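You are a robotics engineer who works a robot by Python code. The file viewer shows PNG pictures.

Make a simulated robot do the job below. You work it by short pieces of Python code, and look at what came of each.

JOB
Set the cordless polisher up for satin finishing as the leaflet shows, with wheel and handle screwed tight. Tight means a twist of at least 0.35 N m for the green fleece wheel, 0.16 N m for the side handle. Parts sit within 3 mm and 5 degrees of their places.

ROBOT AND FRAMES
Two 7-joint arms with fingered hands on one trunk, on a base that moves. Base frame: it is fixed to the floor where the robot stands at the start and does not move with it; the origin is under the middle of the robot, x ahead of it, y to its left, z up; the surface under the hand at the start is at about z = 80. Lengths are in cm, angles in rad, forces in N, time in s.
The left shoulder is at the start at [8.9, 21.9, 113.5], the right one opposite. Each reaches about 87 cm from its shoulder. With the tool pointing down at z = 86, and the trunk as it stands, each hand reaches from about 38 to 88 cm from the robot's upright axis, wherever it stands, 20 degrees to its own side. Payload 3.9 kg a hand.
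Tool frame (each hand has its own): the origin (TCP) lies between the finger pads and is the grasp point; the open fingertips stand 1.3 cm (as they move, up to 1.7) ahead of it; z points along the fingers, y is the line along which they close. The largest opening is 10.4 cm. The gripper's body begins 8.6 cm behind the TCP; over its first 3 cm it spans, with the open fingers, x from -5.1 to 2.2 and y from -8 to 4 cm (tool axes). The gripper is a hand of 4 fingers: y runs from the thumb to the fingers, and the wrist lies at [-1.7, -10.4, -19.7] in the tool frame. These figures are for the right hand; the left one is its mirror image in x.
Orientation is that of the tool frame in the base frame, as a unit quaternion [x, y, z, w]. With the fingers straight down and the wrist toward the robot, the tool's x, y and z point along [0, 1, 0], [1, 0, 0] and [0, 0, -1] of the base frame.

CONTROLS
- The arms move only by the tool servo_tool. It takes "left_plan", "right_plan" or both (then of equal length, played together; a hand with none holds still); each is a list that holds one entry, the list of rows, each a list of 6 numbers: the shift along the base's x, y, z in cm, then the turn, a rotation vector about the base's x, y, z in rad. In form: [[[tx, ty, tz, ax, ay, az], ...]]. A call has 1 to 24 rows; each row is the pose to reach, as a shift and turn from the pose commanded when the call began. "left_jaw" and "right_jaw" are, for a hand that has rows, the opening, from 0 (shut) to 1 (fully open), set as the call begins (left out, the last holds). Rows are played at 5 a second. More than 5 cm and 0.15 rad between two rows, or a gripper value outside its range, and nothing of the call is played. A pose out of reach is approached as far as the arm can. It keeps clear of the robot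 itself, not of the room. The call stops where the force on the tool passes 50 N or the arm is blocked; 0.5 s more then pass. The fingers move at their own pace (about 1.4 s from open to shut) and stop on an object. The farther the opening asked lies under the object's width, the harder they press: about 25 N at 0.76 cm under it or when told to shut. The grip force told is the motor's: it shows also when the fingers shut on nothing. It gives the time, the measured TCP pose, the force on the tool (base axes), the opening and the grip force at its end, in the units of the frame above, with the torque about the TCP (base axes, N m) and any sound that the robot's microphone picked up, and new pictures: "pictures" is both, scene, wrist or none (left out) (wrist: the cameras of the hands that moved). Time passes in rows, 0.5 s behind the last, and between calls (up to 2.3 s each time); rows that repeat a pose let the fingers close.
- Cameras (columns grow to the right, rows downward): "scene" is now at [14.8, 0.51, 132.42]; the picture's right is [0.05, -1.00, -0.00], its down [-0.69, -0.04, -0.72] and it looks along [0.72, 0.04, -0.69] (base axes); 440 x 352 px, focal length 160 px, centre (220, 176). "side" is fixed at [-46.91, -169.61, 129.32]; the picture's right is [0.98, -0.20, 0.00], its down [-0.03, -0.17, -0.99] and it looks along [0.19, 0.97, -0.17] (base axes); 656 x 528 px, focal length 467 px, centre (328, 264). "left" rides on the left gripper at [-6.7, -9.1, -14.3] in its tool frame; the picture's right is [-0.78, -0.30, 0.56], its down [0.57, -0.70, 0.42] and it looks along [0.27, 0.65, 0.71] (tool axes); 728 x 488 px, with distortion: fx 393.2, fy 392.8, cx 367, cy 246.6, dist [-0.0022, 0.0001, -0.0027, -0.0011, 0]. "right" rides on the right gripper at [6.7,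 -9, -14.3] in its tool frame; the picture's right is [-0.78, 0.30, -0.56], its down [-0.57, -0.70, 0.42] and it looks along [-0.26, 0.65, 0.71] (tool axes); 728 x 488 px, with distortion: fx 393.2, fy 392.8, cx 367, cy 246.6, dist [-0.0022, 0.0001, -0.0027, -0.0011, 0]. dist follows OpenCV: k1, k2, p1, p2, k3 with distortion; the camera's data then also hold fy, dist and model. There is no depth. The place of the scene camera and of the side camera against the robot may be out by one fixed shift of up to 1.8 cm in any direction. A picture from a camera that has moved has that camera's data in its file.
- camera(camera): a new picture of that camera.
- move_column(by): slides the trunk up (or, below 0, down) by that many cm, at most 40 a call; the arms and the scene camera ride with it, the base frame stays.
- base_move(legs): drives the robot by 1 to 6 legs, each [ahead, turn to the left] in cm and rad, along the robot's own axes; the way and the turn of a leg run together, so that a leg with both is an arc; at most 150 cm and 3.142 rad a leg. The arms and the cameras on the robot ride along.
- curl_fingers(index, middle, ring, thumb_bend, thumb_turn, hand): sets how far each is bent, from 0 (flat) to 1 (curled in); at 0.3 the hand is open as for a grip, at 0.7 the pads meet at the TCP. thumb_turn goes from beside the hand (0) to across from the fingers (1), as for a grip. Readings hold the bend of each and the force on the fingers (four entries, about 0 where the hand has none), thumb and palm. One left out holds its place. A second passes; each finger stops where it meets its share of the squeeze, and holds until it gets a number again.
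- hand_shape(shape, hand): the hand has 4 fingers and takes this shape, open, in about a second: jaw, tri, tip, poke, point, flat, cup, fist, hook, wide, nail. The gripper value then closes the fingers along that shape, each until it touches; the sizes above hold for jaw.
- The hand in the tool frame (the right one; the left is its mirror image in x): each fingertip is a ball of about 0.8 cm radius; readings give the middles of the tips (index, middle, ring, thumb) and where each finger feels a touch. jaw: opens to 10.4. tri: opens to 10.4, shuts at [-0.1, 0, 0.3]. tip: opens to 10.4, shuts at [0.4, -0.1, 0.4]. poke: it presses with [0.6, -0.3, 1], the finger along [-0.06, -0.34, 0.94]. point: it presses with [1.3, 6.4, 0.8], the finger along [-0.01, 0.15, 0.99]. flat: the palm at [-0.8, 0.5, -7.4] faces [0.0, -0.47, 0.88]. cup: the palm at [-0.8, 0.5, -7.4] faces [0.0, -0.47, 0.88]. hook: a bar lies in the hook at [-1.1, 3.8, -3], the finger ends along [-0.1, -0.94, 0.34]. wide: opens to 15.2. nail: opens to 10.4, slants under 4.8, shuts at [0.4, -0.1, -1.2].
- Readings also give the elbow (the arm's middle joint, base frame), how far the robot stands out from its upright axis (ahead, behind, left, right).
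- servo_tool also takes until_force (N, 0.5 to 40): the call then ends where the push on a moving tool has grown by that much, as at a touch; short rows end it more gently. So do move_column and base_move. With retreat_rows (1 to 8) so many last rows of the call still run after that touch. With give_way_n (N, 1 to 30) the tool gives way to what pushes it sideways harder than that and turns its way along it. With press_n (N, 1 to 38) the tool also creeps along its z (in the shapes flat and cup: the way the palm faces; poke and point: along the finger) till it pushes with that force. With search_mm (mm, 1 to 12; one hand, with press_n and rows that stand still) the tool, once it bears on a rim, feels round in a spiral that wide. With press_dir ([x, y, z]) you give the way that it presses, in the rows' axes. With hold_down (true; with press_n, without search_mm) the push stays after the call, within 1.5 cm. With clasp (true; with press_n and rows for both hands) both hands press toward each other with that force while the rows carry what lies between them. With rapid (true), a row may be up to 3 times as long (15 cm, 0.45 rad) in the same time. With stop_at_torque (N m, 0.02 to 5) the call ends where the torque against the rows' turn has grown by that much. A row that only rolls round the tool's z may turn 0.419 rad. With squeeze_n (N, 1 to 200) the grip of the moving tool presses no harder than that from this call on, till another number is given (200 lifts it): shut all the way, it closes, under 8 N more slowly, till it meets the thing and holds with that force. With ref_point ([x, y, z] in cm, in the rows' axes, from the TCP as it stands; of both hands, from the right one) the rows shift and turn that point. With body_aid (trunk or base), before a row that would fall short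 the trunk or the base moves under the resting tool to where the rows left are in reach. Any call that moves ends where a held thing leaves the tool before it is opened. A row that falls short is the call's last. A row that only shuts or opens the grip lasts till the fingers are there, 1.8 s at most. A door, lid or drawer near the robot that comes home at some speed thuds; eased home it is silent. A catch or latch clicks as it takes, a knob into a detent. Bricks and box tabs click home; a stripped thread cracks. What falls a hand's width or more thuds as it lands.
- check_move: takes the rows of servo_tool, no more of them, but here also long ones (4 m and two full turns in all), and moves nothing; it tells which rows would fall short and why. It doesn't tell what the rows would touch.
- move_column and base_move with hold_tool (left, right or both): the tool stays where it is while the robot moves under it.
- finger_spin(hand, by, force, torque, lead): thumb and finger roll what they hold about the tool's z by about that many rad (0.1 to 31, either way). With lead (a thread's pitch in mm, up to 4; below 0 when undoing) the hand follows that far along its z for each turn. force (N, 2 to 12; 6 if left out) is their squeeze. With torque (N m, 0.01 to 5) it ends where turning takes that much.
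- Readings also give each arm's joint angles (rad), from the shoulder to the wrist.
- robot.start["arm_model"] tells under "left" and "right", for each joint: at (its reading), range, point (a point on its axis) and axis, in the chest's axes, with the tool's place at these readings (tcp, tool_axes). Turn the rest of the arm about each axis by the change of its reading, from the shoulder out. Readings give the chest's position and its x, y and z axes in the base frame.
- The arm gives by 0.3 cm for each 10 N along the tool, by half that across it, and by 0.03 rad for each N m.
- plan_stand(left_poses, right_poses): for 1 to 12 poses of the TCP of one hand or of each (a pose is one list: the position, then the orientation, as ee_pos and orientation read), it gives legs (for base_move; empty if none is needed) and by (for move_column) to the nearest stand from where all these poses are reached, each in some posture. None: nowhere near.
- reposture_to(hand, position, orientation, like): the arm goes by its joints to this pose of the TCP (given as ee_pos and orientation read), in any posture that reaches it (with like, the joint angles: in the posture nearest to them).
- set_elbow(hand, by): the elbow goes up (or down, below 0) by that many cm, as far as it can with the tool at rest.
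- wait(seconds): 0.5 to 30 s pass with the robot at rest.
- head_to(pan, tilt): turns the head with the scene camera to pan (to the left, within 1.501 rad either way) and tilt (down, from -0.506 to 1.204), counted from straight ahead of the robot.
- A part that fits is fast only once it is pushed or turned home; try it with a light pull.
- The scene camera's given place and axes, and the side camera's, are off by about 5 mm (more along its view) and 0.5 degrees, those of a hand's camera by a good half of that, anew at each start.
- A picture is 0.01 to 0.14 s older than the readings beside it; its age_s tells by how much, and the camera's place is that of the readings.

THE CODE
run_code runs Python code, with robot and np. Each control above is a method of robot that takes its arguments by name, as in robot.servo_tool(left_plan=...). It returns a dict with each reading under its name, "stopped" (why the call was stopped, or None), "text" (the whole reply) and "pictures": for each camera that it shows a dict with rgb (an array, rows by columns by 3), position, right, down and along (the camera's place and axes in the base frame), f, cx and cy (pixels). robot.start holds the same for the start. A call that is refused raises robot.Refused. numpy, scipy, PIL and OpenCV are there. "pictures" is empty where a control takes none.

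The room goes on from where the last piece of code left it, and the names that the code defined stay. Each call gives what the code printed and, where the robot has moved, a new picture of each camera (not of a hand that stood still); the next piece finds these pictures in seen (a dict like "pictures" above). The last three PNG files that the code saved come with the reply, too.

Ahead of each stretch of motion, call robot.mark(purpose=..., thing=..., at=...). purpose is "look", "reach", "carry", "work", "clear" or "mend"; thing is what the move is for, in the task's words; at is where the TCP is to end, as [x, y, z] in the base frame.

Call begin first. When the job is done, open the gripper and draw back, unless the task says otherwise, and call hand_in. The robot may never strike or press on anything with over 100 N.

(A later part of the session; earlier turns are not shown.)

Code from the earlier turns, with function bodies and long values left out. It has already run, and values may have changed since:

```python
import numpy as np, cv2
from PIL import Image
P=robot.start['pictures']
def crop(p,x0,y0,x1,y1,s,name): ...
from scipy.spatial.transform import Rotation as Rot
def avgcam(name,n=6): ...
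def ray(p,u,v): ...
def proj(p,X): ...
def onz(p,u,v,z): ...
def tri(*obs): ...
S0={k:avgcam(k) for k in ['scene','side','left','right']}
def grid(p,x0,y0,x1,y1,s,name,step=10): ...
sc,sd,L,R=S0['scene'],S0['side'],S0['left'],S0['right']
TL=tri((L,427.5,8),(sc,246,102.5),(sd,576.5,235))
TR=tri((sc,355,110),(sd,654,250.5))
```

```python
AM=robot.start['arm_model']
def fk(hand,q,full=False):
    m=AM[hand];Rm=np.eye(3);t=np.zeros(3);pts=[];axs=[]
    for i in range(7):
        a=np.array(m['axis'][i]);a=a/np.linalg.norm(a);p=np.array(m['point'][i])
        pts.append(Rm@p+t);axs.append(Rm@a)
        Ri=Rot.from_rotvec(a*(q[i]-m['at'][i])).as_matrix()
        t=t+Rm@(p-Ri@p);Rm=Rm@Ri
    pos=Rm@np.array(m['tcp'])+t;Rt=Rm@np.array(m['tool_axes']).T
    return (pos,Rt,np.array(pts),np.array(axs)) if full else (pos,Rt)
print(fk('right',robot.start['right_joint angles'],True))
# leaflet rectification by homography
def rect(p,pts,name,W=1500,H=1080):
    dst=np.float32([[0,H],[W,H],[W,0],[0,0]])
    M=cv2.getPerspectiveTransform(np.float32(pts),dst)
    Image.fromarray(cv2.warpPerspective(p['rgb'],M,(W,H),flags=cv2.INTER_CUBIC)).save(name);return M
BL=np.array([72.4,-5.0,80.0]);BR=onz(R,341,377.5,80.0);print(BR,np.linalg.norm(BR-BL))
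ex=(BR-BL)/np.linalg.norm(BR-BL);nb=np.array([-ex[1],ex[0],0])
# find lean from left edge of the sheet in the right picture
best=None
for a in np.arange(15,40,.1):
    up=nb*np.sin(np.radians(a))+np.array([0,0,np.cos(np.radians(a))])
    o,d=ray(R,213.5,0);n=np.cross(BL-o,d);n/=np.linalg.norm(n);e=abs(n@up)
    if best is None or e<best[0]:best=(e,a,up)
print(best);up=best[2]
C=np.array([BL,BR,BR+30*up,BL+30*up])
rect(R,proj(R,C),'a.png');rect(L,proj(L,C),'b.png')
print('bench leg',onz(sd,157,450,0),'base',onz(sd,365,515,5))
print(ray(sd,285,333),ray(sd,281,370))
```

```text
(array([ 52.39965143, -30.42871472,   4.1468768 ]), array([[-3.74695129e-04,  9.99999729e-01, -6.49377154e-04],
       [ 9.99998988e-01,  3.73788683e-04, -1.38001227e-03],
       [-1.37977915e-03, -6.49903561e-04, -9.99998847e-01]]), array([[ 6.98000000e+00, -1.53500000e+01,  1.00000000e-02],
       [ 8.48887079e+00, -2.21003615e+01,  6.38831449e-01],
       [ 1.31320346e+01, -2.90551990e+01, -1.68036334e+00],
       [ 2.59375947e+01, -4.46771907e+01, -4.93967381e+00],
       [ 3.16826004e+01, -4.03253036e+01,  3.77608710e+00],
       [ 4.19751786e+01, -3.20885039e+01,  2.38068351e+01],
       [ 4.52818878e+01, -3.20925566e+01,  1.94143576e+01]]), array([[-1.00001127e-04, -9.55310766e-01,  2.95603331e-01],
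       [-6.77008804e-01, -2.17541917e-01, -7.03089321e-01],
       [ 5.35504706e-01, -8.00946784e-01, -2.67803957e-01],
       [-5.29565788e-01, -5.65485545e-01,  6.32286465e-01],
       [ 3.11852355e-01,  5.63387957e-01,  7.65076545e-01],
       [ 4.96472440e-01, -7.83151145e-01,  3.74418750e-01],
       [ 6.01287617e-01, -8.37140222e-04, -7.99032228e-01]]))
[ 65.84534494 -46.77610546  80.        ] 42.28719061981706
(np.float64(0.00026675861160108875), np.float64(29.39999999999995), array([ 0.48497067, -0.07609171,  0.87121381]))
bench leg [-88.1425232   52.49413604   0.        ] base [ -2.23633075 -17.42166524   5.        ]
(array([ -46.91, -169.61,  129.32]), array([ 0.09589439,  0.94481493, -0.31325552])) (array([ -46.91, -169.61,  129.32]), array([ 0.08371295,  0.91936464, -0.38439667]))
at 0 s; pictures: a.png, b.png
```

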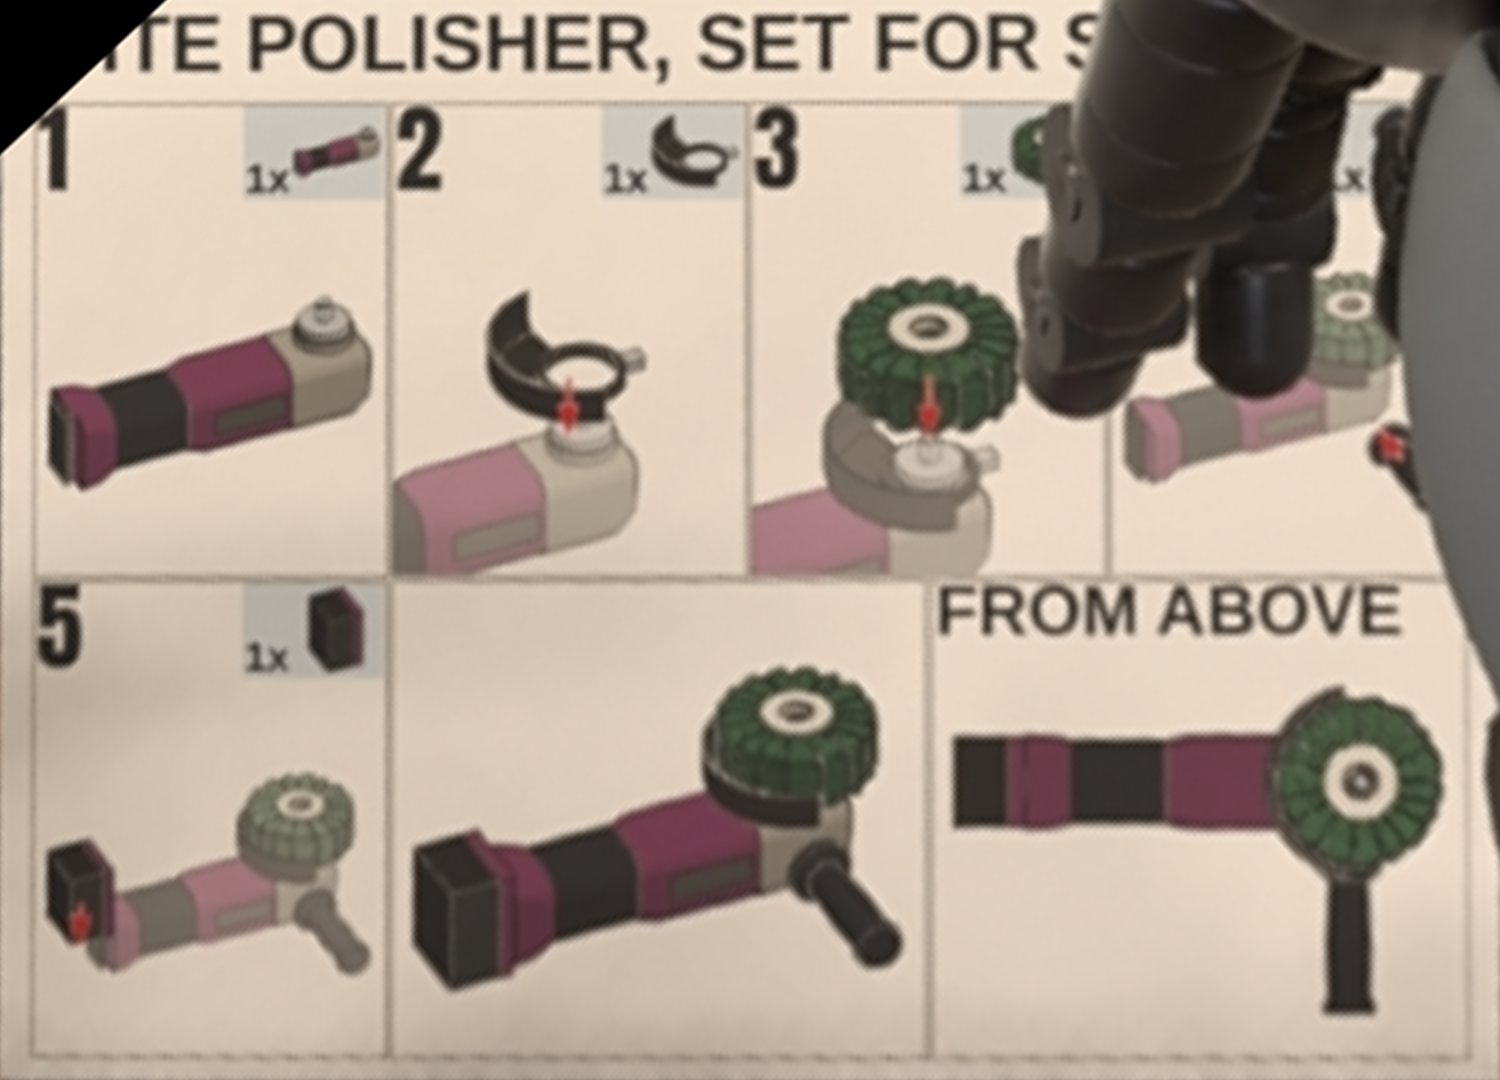

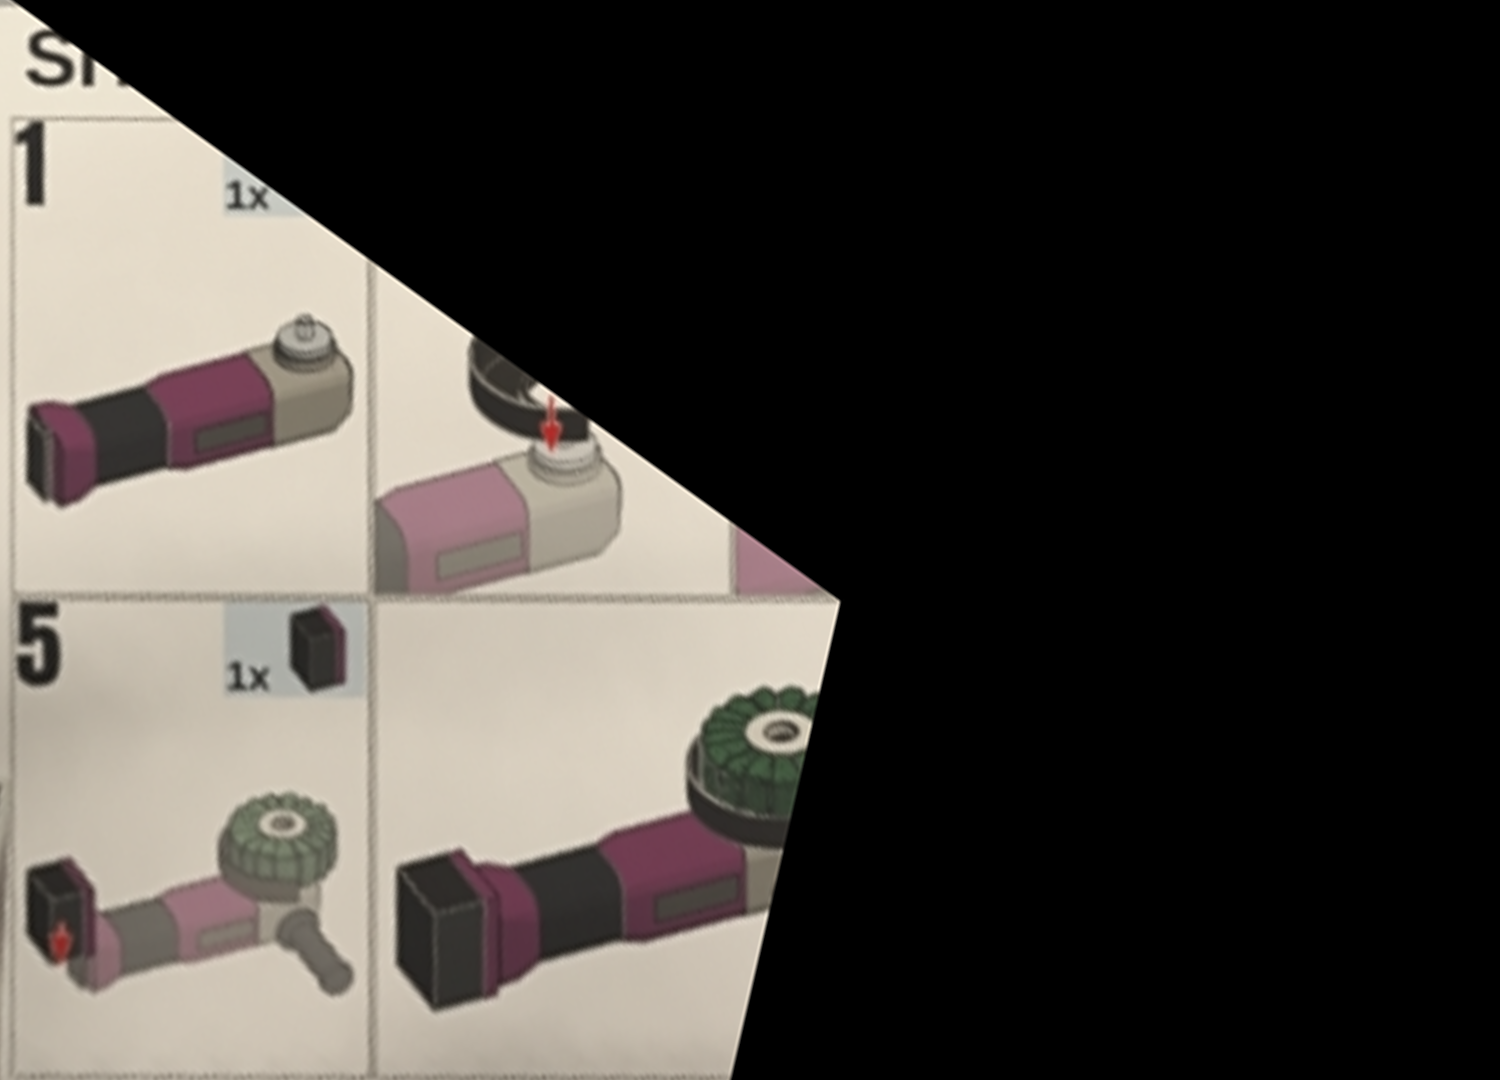

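```python
from scipy.optimize import least_squares
def Rdown(h):  # fingers down, tool y at heading h (deg)
    h=np.radians(h);y=np.array([np.cos(h),np.sin(h),0]);z=np.array([0,0,-1.]);return np.c_[np.cross(y,z),y,z]
def tochest(pos,Rt,base,trunk):
    Rb=Rot.from_euler('z',base[2]).as_matrix()
    return Rb.T@(np.array(pos)-np.array([base[0],base[1],112.25+trunk])),Rb.T@Rt
def ik(hand,pos,Rt,q0,base=(0,0,0),trunk=0,wm=0.02):
    p,Rr=tochest(pos,Rt,base,trunk);rg=np.array(AM[hand]['range']);mid=rg.mean(1);hw=(rg[:,1]-rg[:,0])/2
    q=np.clip(np.array(q0,float),rg[:,0]+1e-3,rg[:,1]-1e-3)
    for it in range(60):
        a,b,pts,axs=fk(hand,q,True)
        e=np.r_[(p-a)/30,Rot.from_matrix(Rr@b.T).as_rotvec()]
        J=np.r_[np.cross(axs,a-pts).T/30,axs.T]
        s=(q-mid)/hw;W=np.diag(np.clip(1-np.abs(s)**8,0.02,1))
        Jp=W@J.T@np.linalg.inv(J@W@J.T+1e-4*np.eye(6))
        dq=Jp@e+(np.eye(7)-np.linalg.pinv(J)@J)@(-0.15*s**5)
        n=np.abs(dq).max()
        if n>0.2:dq*=0.2/n
        q=np.clip(q+dq,rg[:,0],rg[:,1])
        if n<2e-3:break
    a,b,pts,axs=fk(hand,q,True)
    err=np.linalg.norm(p-a)+30*np.linalg.norm(Rot.from_matrix(Rr@b.T).as_rotvec())
    Rb=Rot.from_euler('z',base[2]).as_matrix()
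    W=pts@Rb.T+np.array([base[0],base[1],112.25+trunk])
    return q,err,np.minimum(q-rg[:,0],rg[:,1]-q).min(),W
def yawrange(hand,pos,base,trunk,h0=0):
    out=[]
    q0,e,m,_=ik(hand,pos,Rdown(h0),AM[hand]['at'],base,trunk)
    q0,e,m,_=ik(hand,pos,Rdown(h0),q0,base,trunk)
    if e>0.3:return None
    for s in(-1,1):
        q=q0;last=h0
        for h in range(h0,h0+s*270,s*10):
            q,e,m,_=ik(hand,pos,Rdown(h),q,base,trunk)
            if e>0.3 or m<0.03:break
            last=h
        out.append(last)
    return out
import time;t=time.time()
for hd in(0,-0.35):
  for tr in(0,10,20,30):
    b=(0,0,hd)
    print(hd,tr,'R guard',yawrange('right',(44.4,-6,83),b,tr,20),'R spindle',yawrange('right',(55.7,-31,95),b,tr,20),'L guard',yawrange('left',(44.4,-6,83),b,tr,-40),'L spindle',yawrange('left',(55.7,-31,96),b,tr,-50),'L wheel',yawrange('left',(53.9,43.7,84),b,tr,20),'R batt',yawrange('right',(55,-42,86),b,tr,0),'R rail',yawrange('right',(59,-6,91),b,tr,20))
print(time.time()-t)
```

```text
0 0 R guard [-50, 260] R spindle [-120, 160] L guard [-260, 60] L spindle [-90, 0] L wheel [-180, 140] R batt [-140, 180] R rail [-110, 170]
0 10 R guard [-80, 260] R spindle [-120, 200] L guard [-260, 60] L spindle [-80, 0] L wheel [-170, 190] R batt [-190, 180] R rail [-110, 180]
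0 20 R guard [-100, 260] R spindle [-180, 200] L guard [-240, 90] L spindle [-70, -20] L wheel [-90, 160] R batt [-160, 100] R rail [-120, 140]
0 30 R guard [-130, 230] R spindle [-160, 140] L guard [-140, 70] L spindle None L wheel [-50, 120] R batt [-120, 60] R rail [-90, 100]
-0.35 0 R guard [-90, 240] R spindle [-150, 120] L guard [-280, 40] L spindle [-130, 50] L wheel [-180, 200] R batt [-150, 90] R rail [-90, 110]
-0.35 10 R guard [-70, 230] R spindle [-150, 120] L guard [-280, 60] L spindle [-130, 50] L wheel [-180, 210] R batt [-140, 80] R rail [-80, 100]
-0.35 20 R guard [-100, 160] R spindle [-130, 100] L guard [-280, 90] L spindle [-120, 30] L wheel [-170, 190] R batt [-110, 60] R rail [-70, 90]
-0.35 30 R guard [-70, 110] R spindle [-110, 80] L guard [-260, 120] L spindle [-100, 10] L wheel [-60, 150] R batt [-80, 30] R rail [-40, 60]
9.332564353942871
at 0 s; pictures: none, as the robot has not moved
```

```python
ST=dict(robot.start)
def upd(r,show=None):
    ST.update({k:v for k,v in r.items() if k!='pictures'})
    if show:
        for h in ([show] if show!='both' else ['left','right']):
            p,Rr=pose(h)
            print(h,'pos',p,'y',Rr[:,1].round(3),'z',Rr[:,2].round(3),'F',r[h+'_force'],'T',r[h+'_wrist_torque'],'open',r[h+'_opening'],'grip',r[h+'_grasp_force'],'ff',r[h+'_finger forces'])
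            print('   tips',r[h+'_fingertips'],'q',r[h+'_joint angles'],'elbow',r[h+'_elbow'])
        print('   stopped:',r['stopped'],'| t',r['clock'],'base',r['robot x, y, heading'],'chest',r['chest position'])
        known=('clock','left_','right_','trunk travel','robot x','stands out','chest ','head pan')
        ex=[l for l in r['text'].split('\n') if not l.startswith(known)]
        if ex:print('   ',ex)
    return r
def pose(h):
    return np.array(ST[h+'_ee_pos'],float),Rot.from_quat(ST[h+'_orientation']).as_matrix()
def path(h,wps,n=None,v=4.0,w=0.13,ease=True,start=None):
    """wps: list of (pos,R). Smooth path through them, as rows from the present pose."""
    from scipy.interpolate import PchipInterpolator
    p0,R0=start if start else pose(h)
    Ps=[p0]+[np.array(a,float) for a,b in wps];Rs=[R0]+[b for a,b in wps]
    seg=[max(np.linalg.norm(Ps[i+1]-Ps[i])/v,np.linalg.norm(Rot.from_matrix(Rs[i+1]@Rs[i].T).as_rotvec())/w,1e-3) for i in range(len(wps))]
    T=np.r_[0,np.cumsum(seg)]
    f=PchipInterpolator(T,np.array(Ps)) if len(wps)>1 else (lambda t:Ps[0]+(Ps[1]-Ps[0])*t/T[1])
    if n is None:n=int(np.ceil(T[-1]))+(2 if ease and T[-1]>2 else 0)
    if ease and n>=4:
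        sp=np.ones(n);sp[0]=sp[-1]=.35;sp[1]=sp[-2]=.75;s=np.cumsum(sp)/sp.sum()
    else:s=np.arange(1,n+1)/n
    rows=[]
    for t in s*T[-1]:
        i=min(np.searchsorted(T,t,side='right')-1,len(seg)-1);a=(t-T[i])/seg[i]
        Rr=Rot.from_rotvec(a*Rot.from_matrix(Rs[i+1]@Rs[i].T).as_rotvec()).as_matrix()@Rs[i]
        rows.append([float(x) for x in np.r_[f(t)-p0,Rot.from_matrix(Rr@R0.T).as_rotvec()]])
    return rows
def go(h,wps,jaw=None,n=None,v=4.0,w=0.13,ease=True,hold=0,**kw):
    rows=path(h,wps,n,v,w,ease);rows+= [rows[-1]]*hold
    a={h+'_plan':[rows]}
    if jaw is not None:a[h+'_jaw']=jaw
    return upd(robot.servo_tool(**a,**kw),h)
def chk(h,wps,**kw):
    rows=path(h,wps,**kw);r=robot.check_move(**{h+'_plan':[rows]});print(len(rows),'rows:',r['text'])
VIEWS={}
def snap(name,cam,n=6):
    p=avgcam(cam,n)
    if cam in('left','right'):p['tcp'],p['Rt']=pose(cam);p['tips']=np.array(ST[cam+'_fingertips'])
    p['cam']=cam;VIEWS[name]=p;return p
for k in S0:
    S0[k]['cam']=k
    if k in('left','right'):S0[k]['tcp'],S0[k]['Rt']=pose(k);S0[k]['tips']=np.array(ST[k+'_fingertips'])
    VIEWS[k+'0']=S0[k]
robot.mark(purpose='reach',thing='guard',at=[44.4,-6,83])
upd(robot.move_column(by=18,hold_tool='right'),'both')
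chk('right',[((46,-14,104),Rdown(-50)),((44.4,-6,95),Rdown(-98)),((44.4,-6,83),Rdown(-98))])
chk('right',[((46,-14,104),Rdown(130)),((44.4,-6,95),Rdown(262)),((44.4,-6,83),Rdown(262))],n=24)
```

```text
left pos [ 53.19   8.27 132.26] y [ 1.    -0.    -0.001] z [-0.001 -0.001 -1.   ] F [-0.3, -0.6, -0.4] T [0.02, 0.01, -0.06] open 10.36 grip 0.0 ff [0.1, 0.1, 0.1, 0.0, 0.0, 0.0]
   tips [[-1.21, 5.93, 0.3], [1.12, 5.99, 0.38], [3.48, 6.07, -0.05], [-0.07, -5.93, 0.24]] q [1.239, 0.792, -0.545, 2.098, 1.044, -2.014, 1.173] elbow [34.37, 35.5, 129.15]
right pos [ 52.48 -30.39 116.21] y [1. 0. 0.] z [ 0.  0. -1.] F [0.0, 0.4, -0.4] T [-0.01, 0.0, -0.02] open 10.38 grip 0.1 ff [0.2, 0.0, 0.0, 0.0, 0.0, 0.0]
   tips [[1.19, 5.92, 0.31], [-1.11, 5.96, 0.41], [-3.56, 6.02, 0.01], [0.07, -6.03, 0.1]] q [0.29, 0.949, 0.01, 2.279, 0.836, -1.679, 0.625] elbow [16.78, -44.98, 114.85]
   stopped: None | t 3.2 base [0.16, 0.2, 0.001] chest [-0.06, -0.05, 130.16]
19 rows: right hand would fall short: row 13, 14, 15, 16, 17, 18, 19 (row 13: joint 6, 7 at its end (1 is at the shoulder); short by 1.6 cm and 0.122 rad; another posture of the arm reaches the last pose; with body_aid the robot looks for a place from which the rows are in reach)
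right fingertips at the last pose, as now bent (base frame): [[44.7, -12.0, 82.9], [42.4, -11.8, 82.8], [40.1, -11.5, 83.2], [45.2, -0.1, 83.1]]
24 rows: right hand would fall short: row 15, 16, 17, 18, 19, 20, 21, 22, 23, 24 (row 15: joint 6, 7 at its end (1 is at the shoulder); short by 0.5 cm and 1.745 rad; another posture of the arm reaches the last pose; with body_aid the robot looks for a place from which the rows are in reach)
right fingertips at the last pose, as now bent (base frame): [[44.7, -12.0, 82.9], [42.4, -11.8, 82.8], [40.1, -11.5, 83.2], [45.2, -0.1, 83.1]]
at 3 s; pictures: scene, left, side
```

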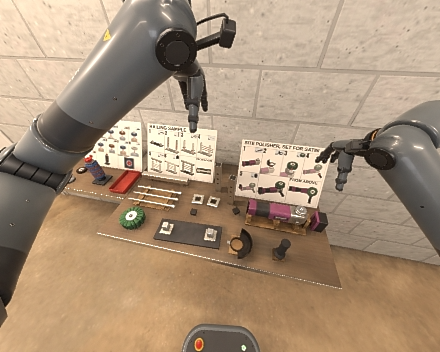

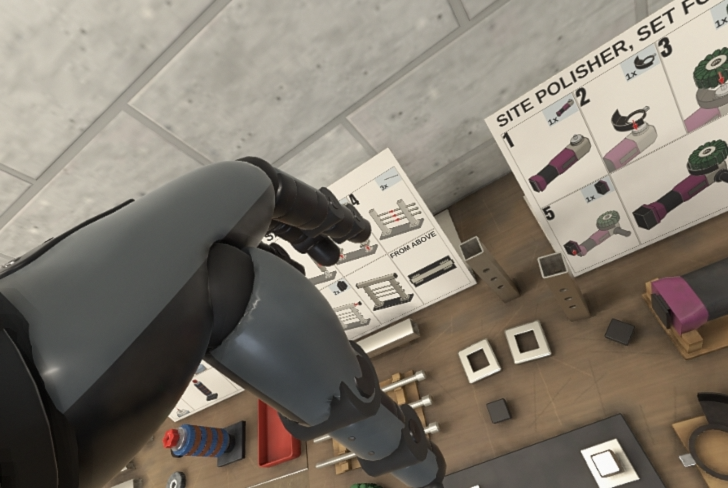

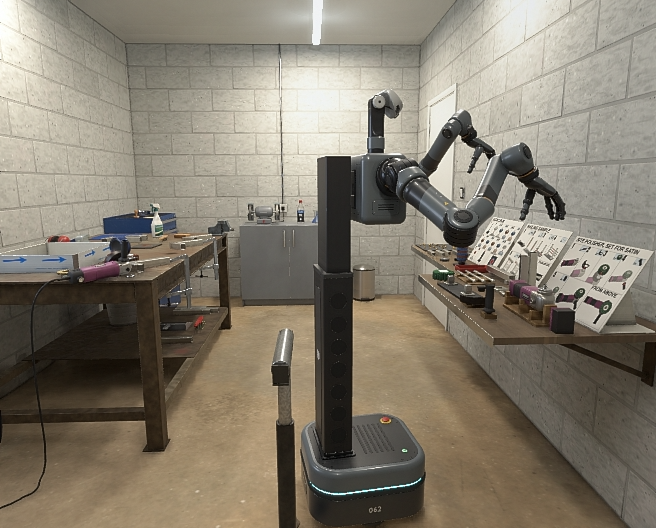

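```python
snap('scene1','scene');snap('left1','left');snap('right1','right')
q=ST['right_joint angles']
for h in(0,-30,-60,-80,-90,-100):
    for i in range(3):q,e,m,W=ik('right',(44.4,-6,83),Rdown(h),q,(0,0,0),18)
    print(h,q.round(2),round(e,2),round(m,2),W[3].round())
q=ST['right_joint angles']
for h in(0,40,80,120,160,200,230,260):
    for i in range(3):q,e,m,W=ik('right',(44.4,-6,83),Rdown(h),q,(0,0,0),18)
    print(h,q.round(2),round(e,2),round(m,2),W[3].round())
chk('right',[((45,-12,96),Rdown(-40)),((44.4,-6,88),Rdown(-98)),((44.4,-6,83),Rdown(-98))])
chk('right',[((45,-12,96),Rdown(-40)),((44.4,-6,88),Rdown(-60)),((44.4,-6,83),Rdown(-60))])
chk('left',[((45,-2,104),Rdown(-60)),((44.4,-6,90),Rdown(-98)),((44.4,-6,83),Rdown(-98))])
qf=lambda Rm:[float(x) for x in Rot.from_matrix(Rm).as_quat()]
print(robot.plan_stand(right_poses=[[44.4,-6,83]+qf(Rdown(-98)),[44.4,-6,95]+qf(Rdown(-98)),[55.7,-31,95]+qf(Rdown(82))])['text'])
print(robot.plan_stand(left_poses=[[44.4,-6,83]+qf(Rdown(-98)),[44.4,-6,95]+qf(Rdown(-98)),[55.7,-31,95]+qf(Rdown(82))])['text'])
```

```text
0 [ 0.08  0.5  -0.98  1.89 -0.25 -1.21  1.16] 0.0 0.62 [ 11. -34. 104.]
-30 [ 0.    0.18 -0.88  1.73 -0.52 -1.49  1.44] 0.0 0.52 [  9. -25. 101.]
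-60 [ 0.01 -0.1  -0.74  1.51 -0.7  -1.71  1.75] 0.0 0.3 [  9. -17. 102.]
-80 [ 0.08 -0.24 -0.62  1.35 -0.73 -1.85  1.99] 0.0 0.16 [ 11. -14. 103.]
-90 [ 0.12 -0.3  -0.56  1.28 -0.72 -1.91  2.13] 0.0 0.1 [ 13. -12. 104.]
-100 [ 0.18 -0.34 -0.49  1.21 -0.69 -1.97  2.27] 0.0 0.04 [ 14. -11. 104.]
0 [ 0.08  0.5  -0.98  1.89 -0.25 -1.21  1.16] 0.0 0.62 [ 11. -34. 104.]
40 [ 0.28  0.8  -1.09  1.97  0.26 -0.8   0.6 ] 0.0 0.54 [ 16. -41. 110.]
80 [ 0.65  0.93 -1.28  1.91  1.16 -0.63 -0.38] 0.0 0.6 [ 24. -42. 117.]
120 [ 0.75  0.75 -1.17  1.64  1.65 -1.09 -1.31] 0.0 0.87 [ 28. -37. 116.]
160 [ 0.92  0.55 -1.27  1.4   1.73 -1.47 -1.88] 0.0 0.54 [ 32. -31. 116.]
200 [ 1.14  0.4  -1.55  1.32  1.73 -1.61 -2.38] 0.0 0.4 [ 35. -26. 120.]
230 [ 1.25  0.35 -1.74  1.4   1.64 -1.62 -2.69] 0.0 0.31 [ 36. -23. 122.]
260 [ 1.38  0.33 -1.94  1.58  1.48 -1.54 -2.95] 0.0 0.05 [ 37. -22. 125.]
19 rows: right hand would fall short: row 15, 16, 17, 18, 19 (row 15: joint 6, 7 at its end (1 is at the shoulder); short by 0.6 cm and 0.07 rad; another posture of the arm reaches the last pose; with body_aid the robot looks for a place from which the rows are in reach)
right fingertips at the last pose, as now bent (base frame): [[44.7, -12.0, 82.9], [42.4, -11.8, 82.8], [40.1, -11.5, 83.2], [45.2, -0.1, 83.1]]
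14 rows: every row is in reach
right fingertips at the last pose, as now bent (base frame): [[48.4, -10.5, 82.9], [46.4, -11.8, 82.8], [44.3, -13.0, 83.2], [41.4, -0.8, 83.1]]
17 rows: every row is in reach
left fingertips at the last pose, as now bent (base frame): [[42.4, -11.7, 82.7], [44.7, -12.1, 82.6], [47.0, -12.4, 83.0], [45.2, -0.1, 82.9]]
legs: [[7.5, 0.0]]
by: 0.0
legs: [[0.0, -0.785], [31.82, 0.0], [0.0, 0.785]]
by: 0.0
at 3 s; pictures: scene, side
```

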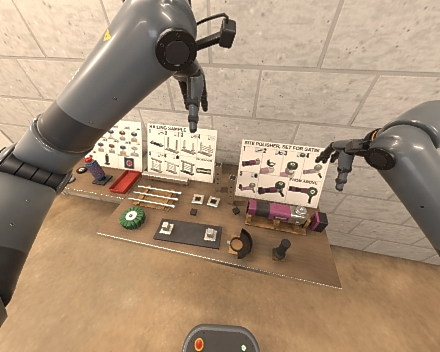

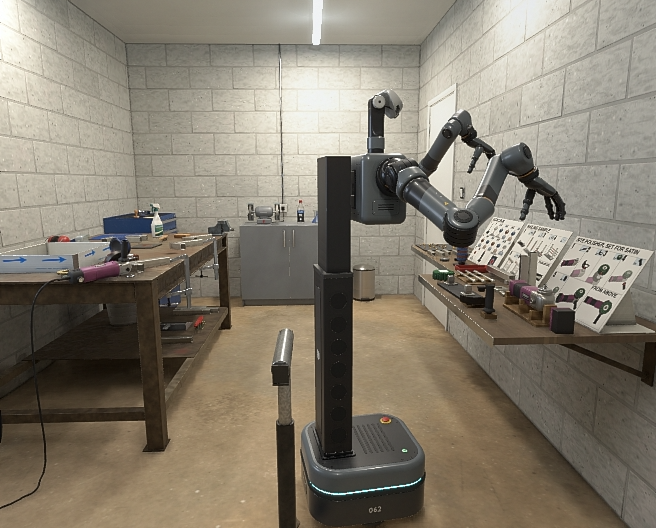

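```python
def Rhor(roll,hd=-10):  # tool z horizontal at heading hd; roll 0: tool y down
    h=np.radians(hd);z=np.array([np.cos(h),np.sin(h),0]);y=np.array([0,0,-1.]);Rm=np.c_[np.cross(y,z),y,z]
    return Rot.from_rotvec(z*np.radians(roll)).as_matrix()@Rm
def track(hand,pos,hs,base,tr,fn=Rdown,q=None):
    q=ST[hand+'_joint angles'] if q is None else q;mm=9
    for i,h in enumerate(hs):
        for k in range(2 if i in(0,len(hs)-1) else 1):q,e,m,W=ik(hand,pos,fn(h),q,base,tr)
    return (round(m,2) if e<.3 else -1),q,W
t=time.time()
for b in[(0,0,0),(8,0,0),(14,0,0),(0,0,-.25),(8,0,-.2),(8,0,-.35)]:
  for tr in(10,18,26):
    g=track('right',(44.4,-6,84),[-30,-60,-92],b,tr)[0]
    g2=track('right',(55.8,-30.5,93),[0,45,88],b,tr)[0]
    w=yawrange('left',(55.7,-31.3,96),b,tr,-50)
    hh=track('right',(43,-28.5,88),[0,0],b,tr,Rhor)[0]
    b1=track('right',(55,-42,86),[0,60,120,170],b,tr)[0]
    b2=track('right',(59,-7,91),[0,-10],b,tr)[0]
    print(b,tr,'guard',g,g2,'wheelL',w,'handle',hh,'batt',b1,b2)
print(time.time()-t)
```

```text
(0, 0, 0) 10 guard -1 0.58 wheelL [-80, 0] handle 0.21 batt 0.14 0.53
(0, 0, 0) 18 guard 0.07 0.63 wheelL [-70, -20] handle 0.49 batt -1 0.64
(0, 0, 0) 26 guard 0.15 0.73 wheelL None handle 0.8 batt -1 0.73
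(8, 0, 0) 10 guard -1 0.63 wheelL [-120, 10] handle 0.12 batt 0.26 0.34
(8, 0, 0) 18 guard 0.07 0.7 wheelL [-110, 0] handle 0.41 batt 0.31 0.54
(8, 0, 0) 26 guard 0.14 0.86 wheelL [-90, -20] handle 0.72 batt 0.16 0.75
(14, 0, 0) 10 guard 0.0 0.42 wheelL [-140, 20] handle 0.1 batt 0.33 0.25
(14, 0, 0) 18 guard 0.09 0.52 wheelL [-130, 0] handle 0.38 batt 0.4 0.46
(14, 0, 0) 26 guard 0.15 0.68 wheelL [-110, -10] handle 0.7 batt 0.31 0.66
(0, 0, -0.25) 10 guard -1 0.54 wheelL [-120, 30] handle 0.0 batt -1 0.59
(0, 0, -0.25) 18 guard 0.06 0.59 wheelL [-110, 20] handle -1 batt -1 0.59
(0, 0, -0.25) 26 guard 0.1 0.68 wheelL [-90, 10] handle -1 batt -1 0.52
(8, 0, -0.2) 10 guard -1 0.62 wheelL [-140, 40] handle 0.07 batt 0.21 0.46
(8, 0, -0.2) 18 guard 0.04 0.67 wheelL [-130, 30] handle 0.04 batt 0.21 0.58
(8, 0, -0.2) 26 guard 0.1 0.8 wheelL [-120, 20] handle 0.03 batt -1 0.65
(8, 0, -0.35) 10 guard -1 0.6 wheelL [-160, 70] handle 0.1 batt 0.15 0.52
(8, 0, -0.35) 18 guard 0.02 0.64 wheelL [-150, 50] handle 0.06 batt -1 0.61
(8, 0, -0.35) 26 guard 0.07 0.76 wheelL [-140, 40] handle 0.05 batt -1 0.53
7.288187265396118
at 3 s; pictures: none, as the robot has not moved
```

```python
robot.mark(purpose='reach',thing='guard',at=[44.4,-6,83])
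upd(robot.base_move(legs=[[13,0]]),'both')
snap('right2','right');snap('left2','left');snap('scene2','scene')
chk('right',[((48,-14,98),Rdown(-40)),((44.4,-6,88),Rdown(-92)),((44.4,-6,82),Rdown(-92))])
print(ST['stands out'])
```

```text
left pos [ 66.19   8.24 132.5 ] y [1. 0. 0.] z [ 0.  0. -1.] F [-0.3, 0.8, 0.3] T [-0.01, -0.04, 0.01] open 10.36 grip 0.0 ff [0.0, 0.0, 0.0, 0.0, 0.0, 0.1]
   tips [[-1.21, 5.93, 0.3], [1.12, 5.99, 0.38], [3.48, 6.07, -0.05], [-0.07, -5.93, 0.24]] q [1.239, 0.794, -0.543, 2.096, 1.044, -2.014, 1.171] elbow [47.74, 35.35, 129.26]
right pos [ 65.35 -30.45 116.54] y [1.    0.    0.003] z [ 0.003  0.    -1.   ] F [-1.0, 0.4, 0.8] T [0.01, -0.05, -0.01] open 10.37 grip 0.1 ff [0.0, 0.0, 0.1, 0.1, 0.0, 0.0]
   tips [[1.19, 5.92, 0.31], [-1.11, 5.96, 0.41], [-3.56, 6.02, 0.01], [0.07, -6.03, 0.1]] q [0.291, 0.949, 0.01, 2.279, 0.838, -1.681, 0.625] elbow [29.91, -45.1, 115.21]
   stopped: None | t 4.6 base [12.45, 0.26, -0.004] chest [12.95, 0.07, 130.02]
19 rows: right hand would fall short: row 14, 15, 16, 17, 18, 19 (row 14: the arm would meet the robot's body; short by 0.9 cm and 0.07 rad; the last pose is in reach with the trunk moved by 10.0 cm; with body_aid the robot looks for a place from which the rows are in reach)
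right fingertips at the last pose, as now bent (base frame): [[45.6, -11.9, 81.5], [43.3, -11.9, 81.4], [40.9, -11.9, 81.8], [44.9, 0.0, 81.7]]
[60.6, 23.5, 43.1, 53.4]
at 5 s; pictures: scene, right, left, side
```

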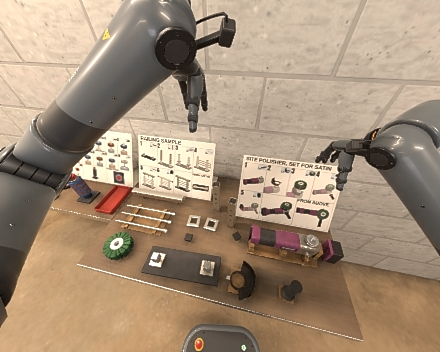

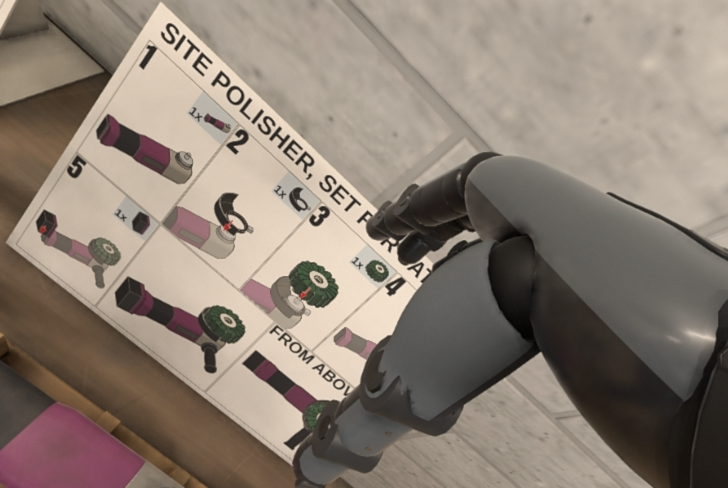

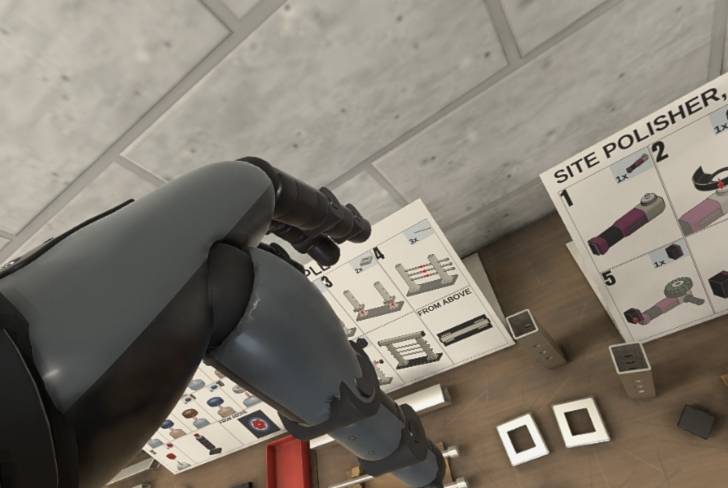

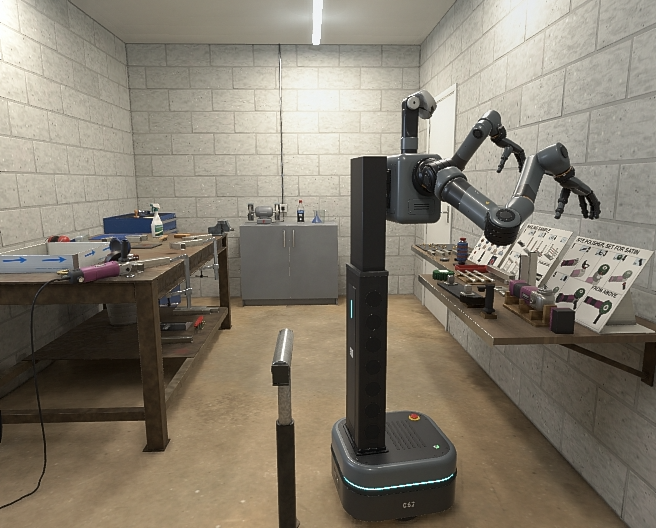

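```python
upd(robot.move_column(by=10,hold_tool='right'),'right')
chk('right',[((48,-17,102),Rdown(-25)),((44.4,-7,92),Rdown(-80)),((44.4,-6,86),Rdown(-92)),((44.4,-6,82),Rdown(-92))])
r=go('right',[((48,-19,103),Rdown(-20))])
snap('right3','right');snap('scene3','scene')
Image.fromarray(VIEWS['right3']['rgb']).resize((1456,976),Image.LANCZOS).save('a.png')
```

```text
right pos [ 65.66 -30.46 116.31] y [ 1.    -0.    -0.001] z [-0.001 -0.001 -1.   ] F [0.5, 0.3, -0.4] T [0.04, 0.0, -0.03] open 10.37 grip 0.1 ff [0.1, 0.0, 0.0, 0.0, 0.1, 0.1]
   tips [[1.19, 5.92, 0.31], [-1.11, 5.96, 0.41], [-3.56, 6.02, 0.01], [0.07, -6.03, 0.1]] q [0.094, 0.89, -0.103, 2.25, 0.641, -1.456, 0.599] elbow [25.5, -44.42, 121.84]
   stopped: None | t 6.8 base [12.45, 0.26, -0.004] chest [13.23, -0.05, 139.74]
19 rows: every row is in reach
right fingertips at the last pose, as now bent (base frame): [[45.3, -11.9, 81.8], [43.0, -11.9, 81.7], [40.6, -11.8, 82.1], [44.5, 0.0, 81.9]]
right pos [ 48.2  -19.06 102.94] y [ 0.941 -0.339  0.003] z [ 0.003 -0.    -1.   ] F [-0.1, 1.1, 0.4] T [0.01, -0.03, -0.02] open 10.37 grip 0.0 ff [0.1, 0.1, 0.0, 0.1, 0.0, 0.0]
   tips [[1.19, 5.92, 0.31], [-1.11, 5.96, 0.41], [-3.56, 6.02, 0.01], [0.07, -6.03, 0.1]] q [-0.379, 0.703, -0.724, 2.461, -0.374, -1.454, 1.211] elbow [11.17, -39.14, 117.97]
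   stopped: None | t 9.0 base [12.45, 0.26, -0.004] chest [13.17, 0.06, 140.06]
    ["right joints allow a turn about the tool's z of: [1.047, -0.349]"]
at 9 s; pictures: scene, right, left, side, a.png
```

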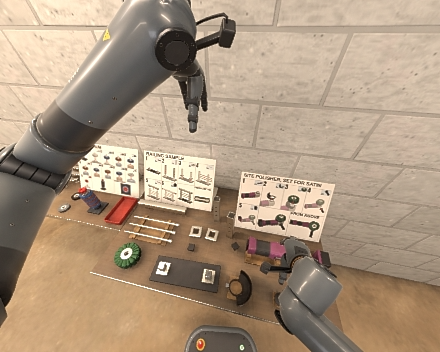

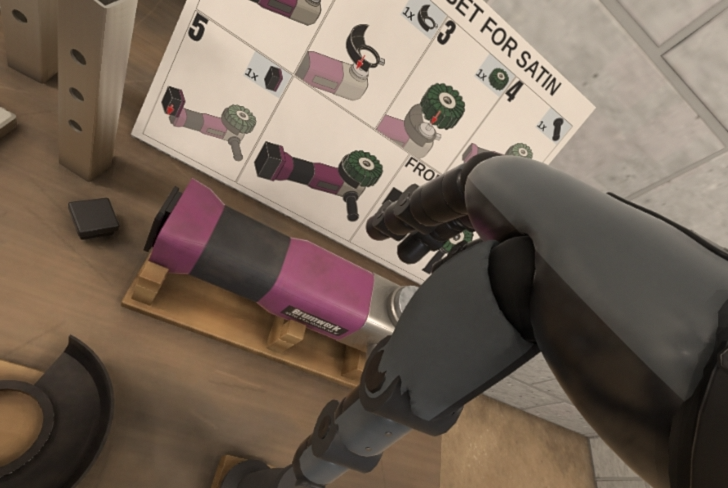

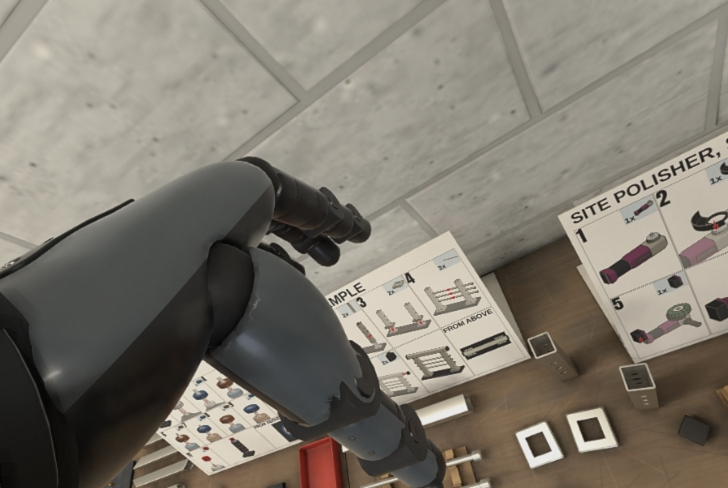

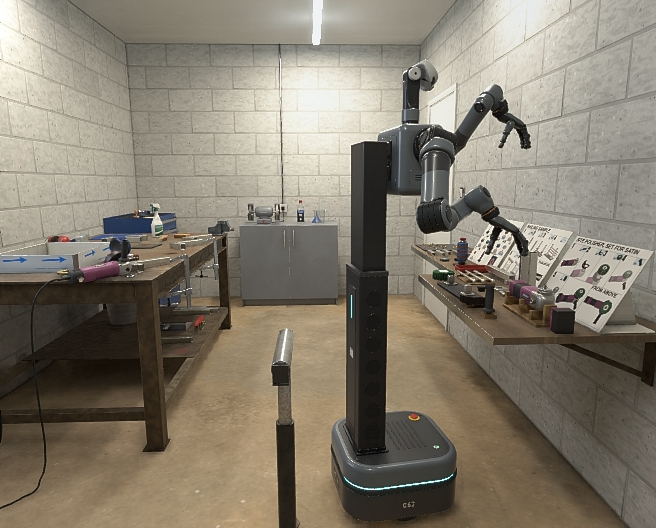

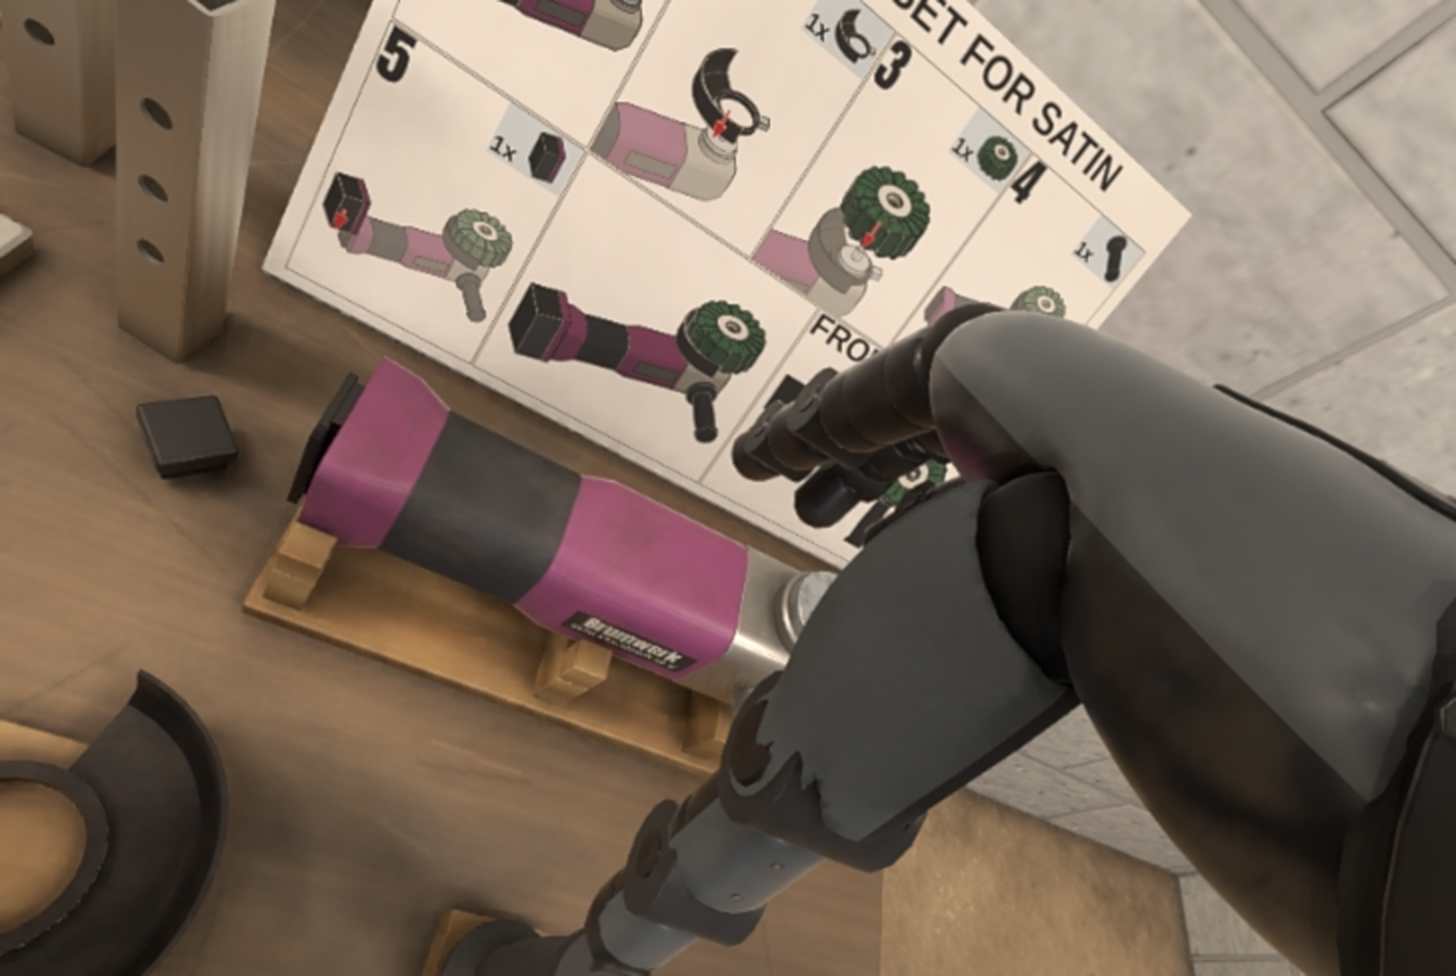

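```python
snap('left3','left')
r=go('right',[((44,-9,95),Rdown(-65))])
snap('right4','right')
Image.fromarray(VIEWS['right4']['rgb']).resize((1456,976),Image.LANCZOS).save('a.png')
```

```text
right pos [43.66 -8.83 95.  ] y [ 0.416 -0.909  0.   ] z [ 0.  0. -1.] F [-0.1, 0.1, -1.0] T [-0.01, 0.01, -0.02] open 10.37 grip 0.0 ff [0.0, 0.0, 0.0, 0.0, 0.0, 0.0]
   tips [[1.19, 5.92, 0.31], [-1.11, 5.96, 0.41], [-3.56, 6.02, 0.01], [0.07, -6.03, 0.1]] q [-0.346, 0.098, -0.963, 1.911, -0.82, -1.859, 1.868] elbow [11.65, -22.15, 111.78]
   stopped: None | t 11.3 base [12.45, 0.26, -0.004] chest [13.21, -0.07, 139.94]
    ["right joints allow a turn about the tool's z of: [0.349, -6.283]"]
at 11 s; pictures: scene, right, side, a.png
```

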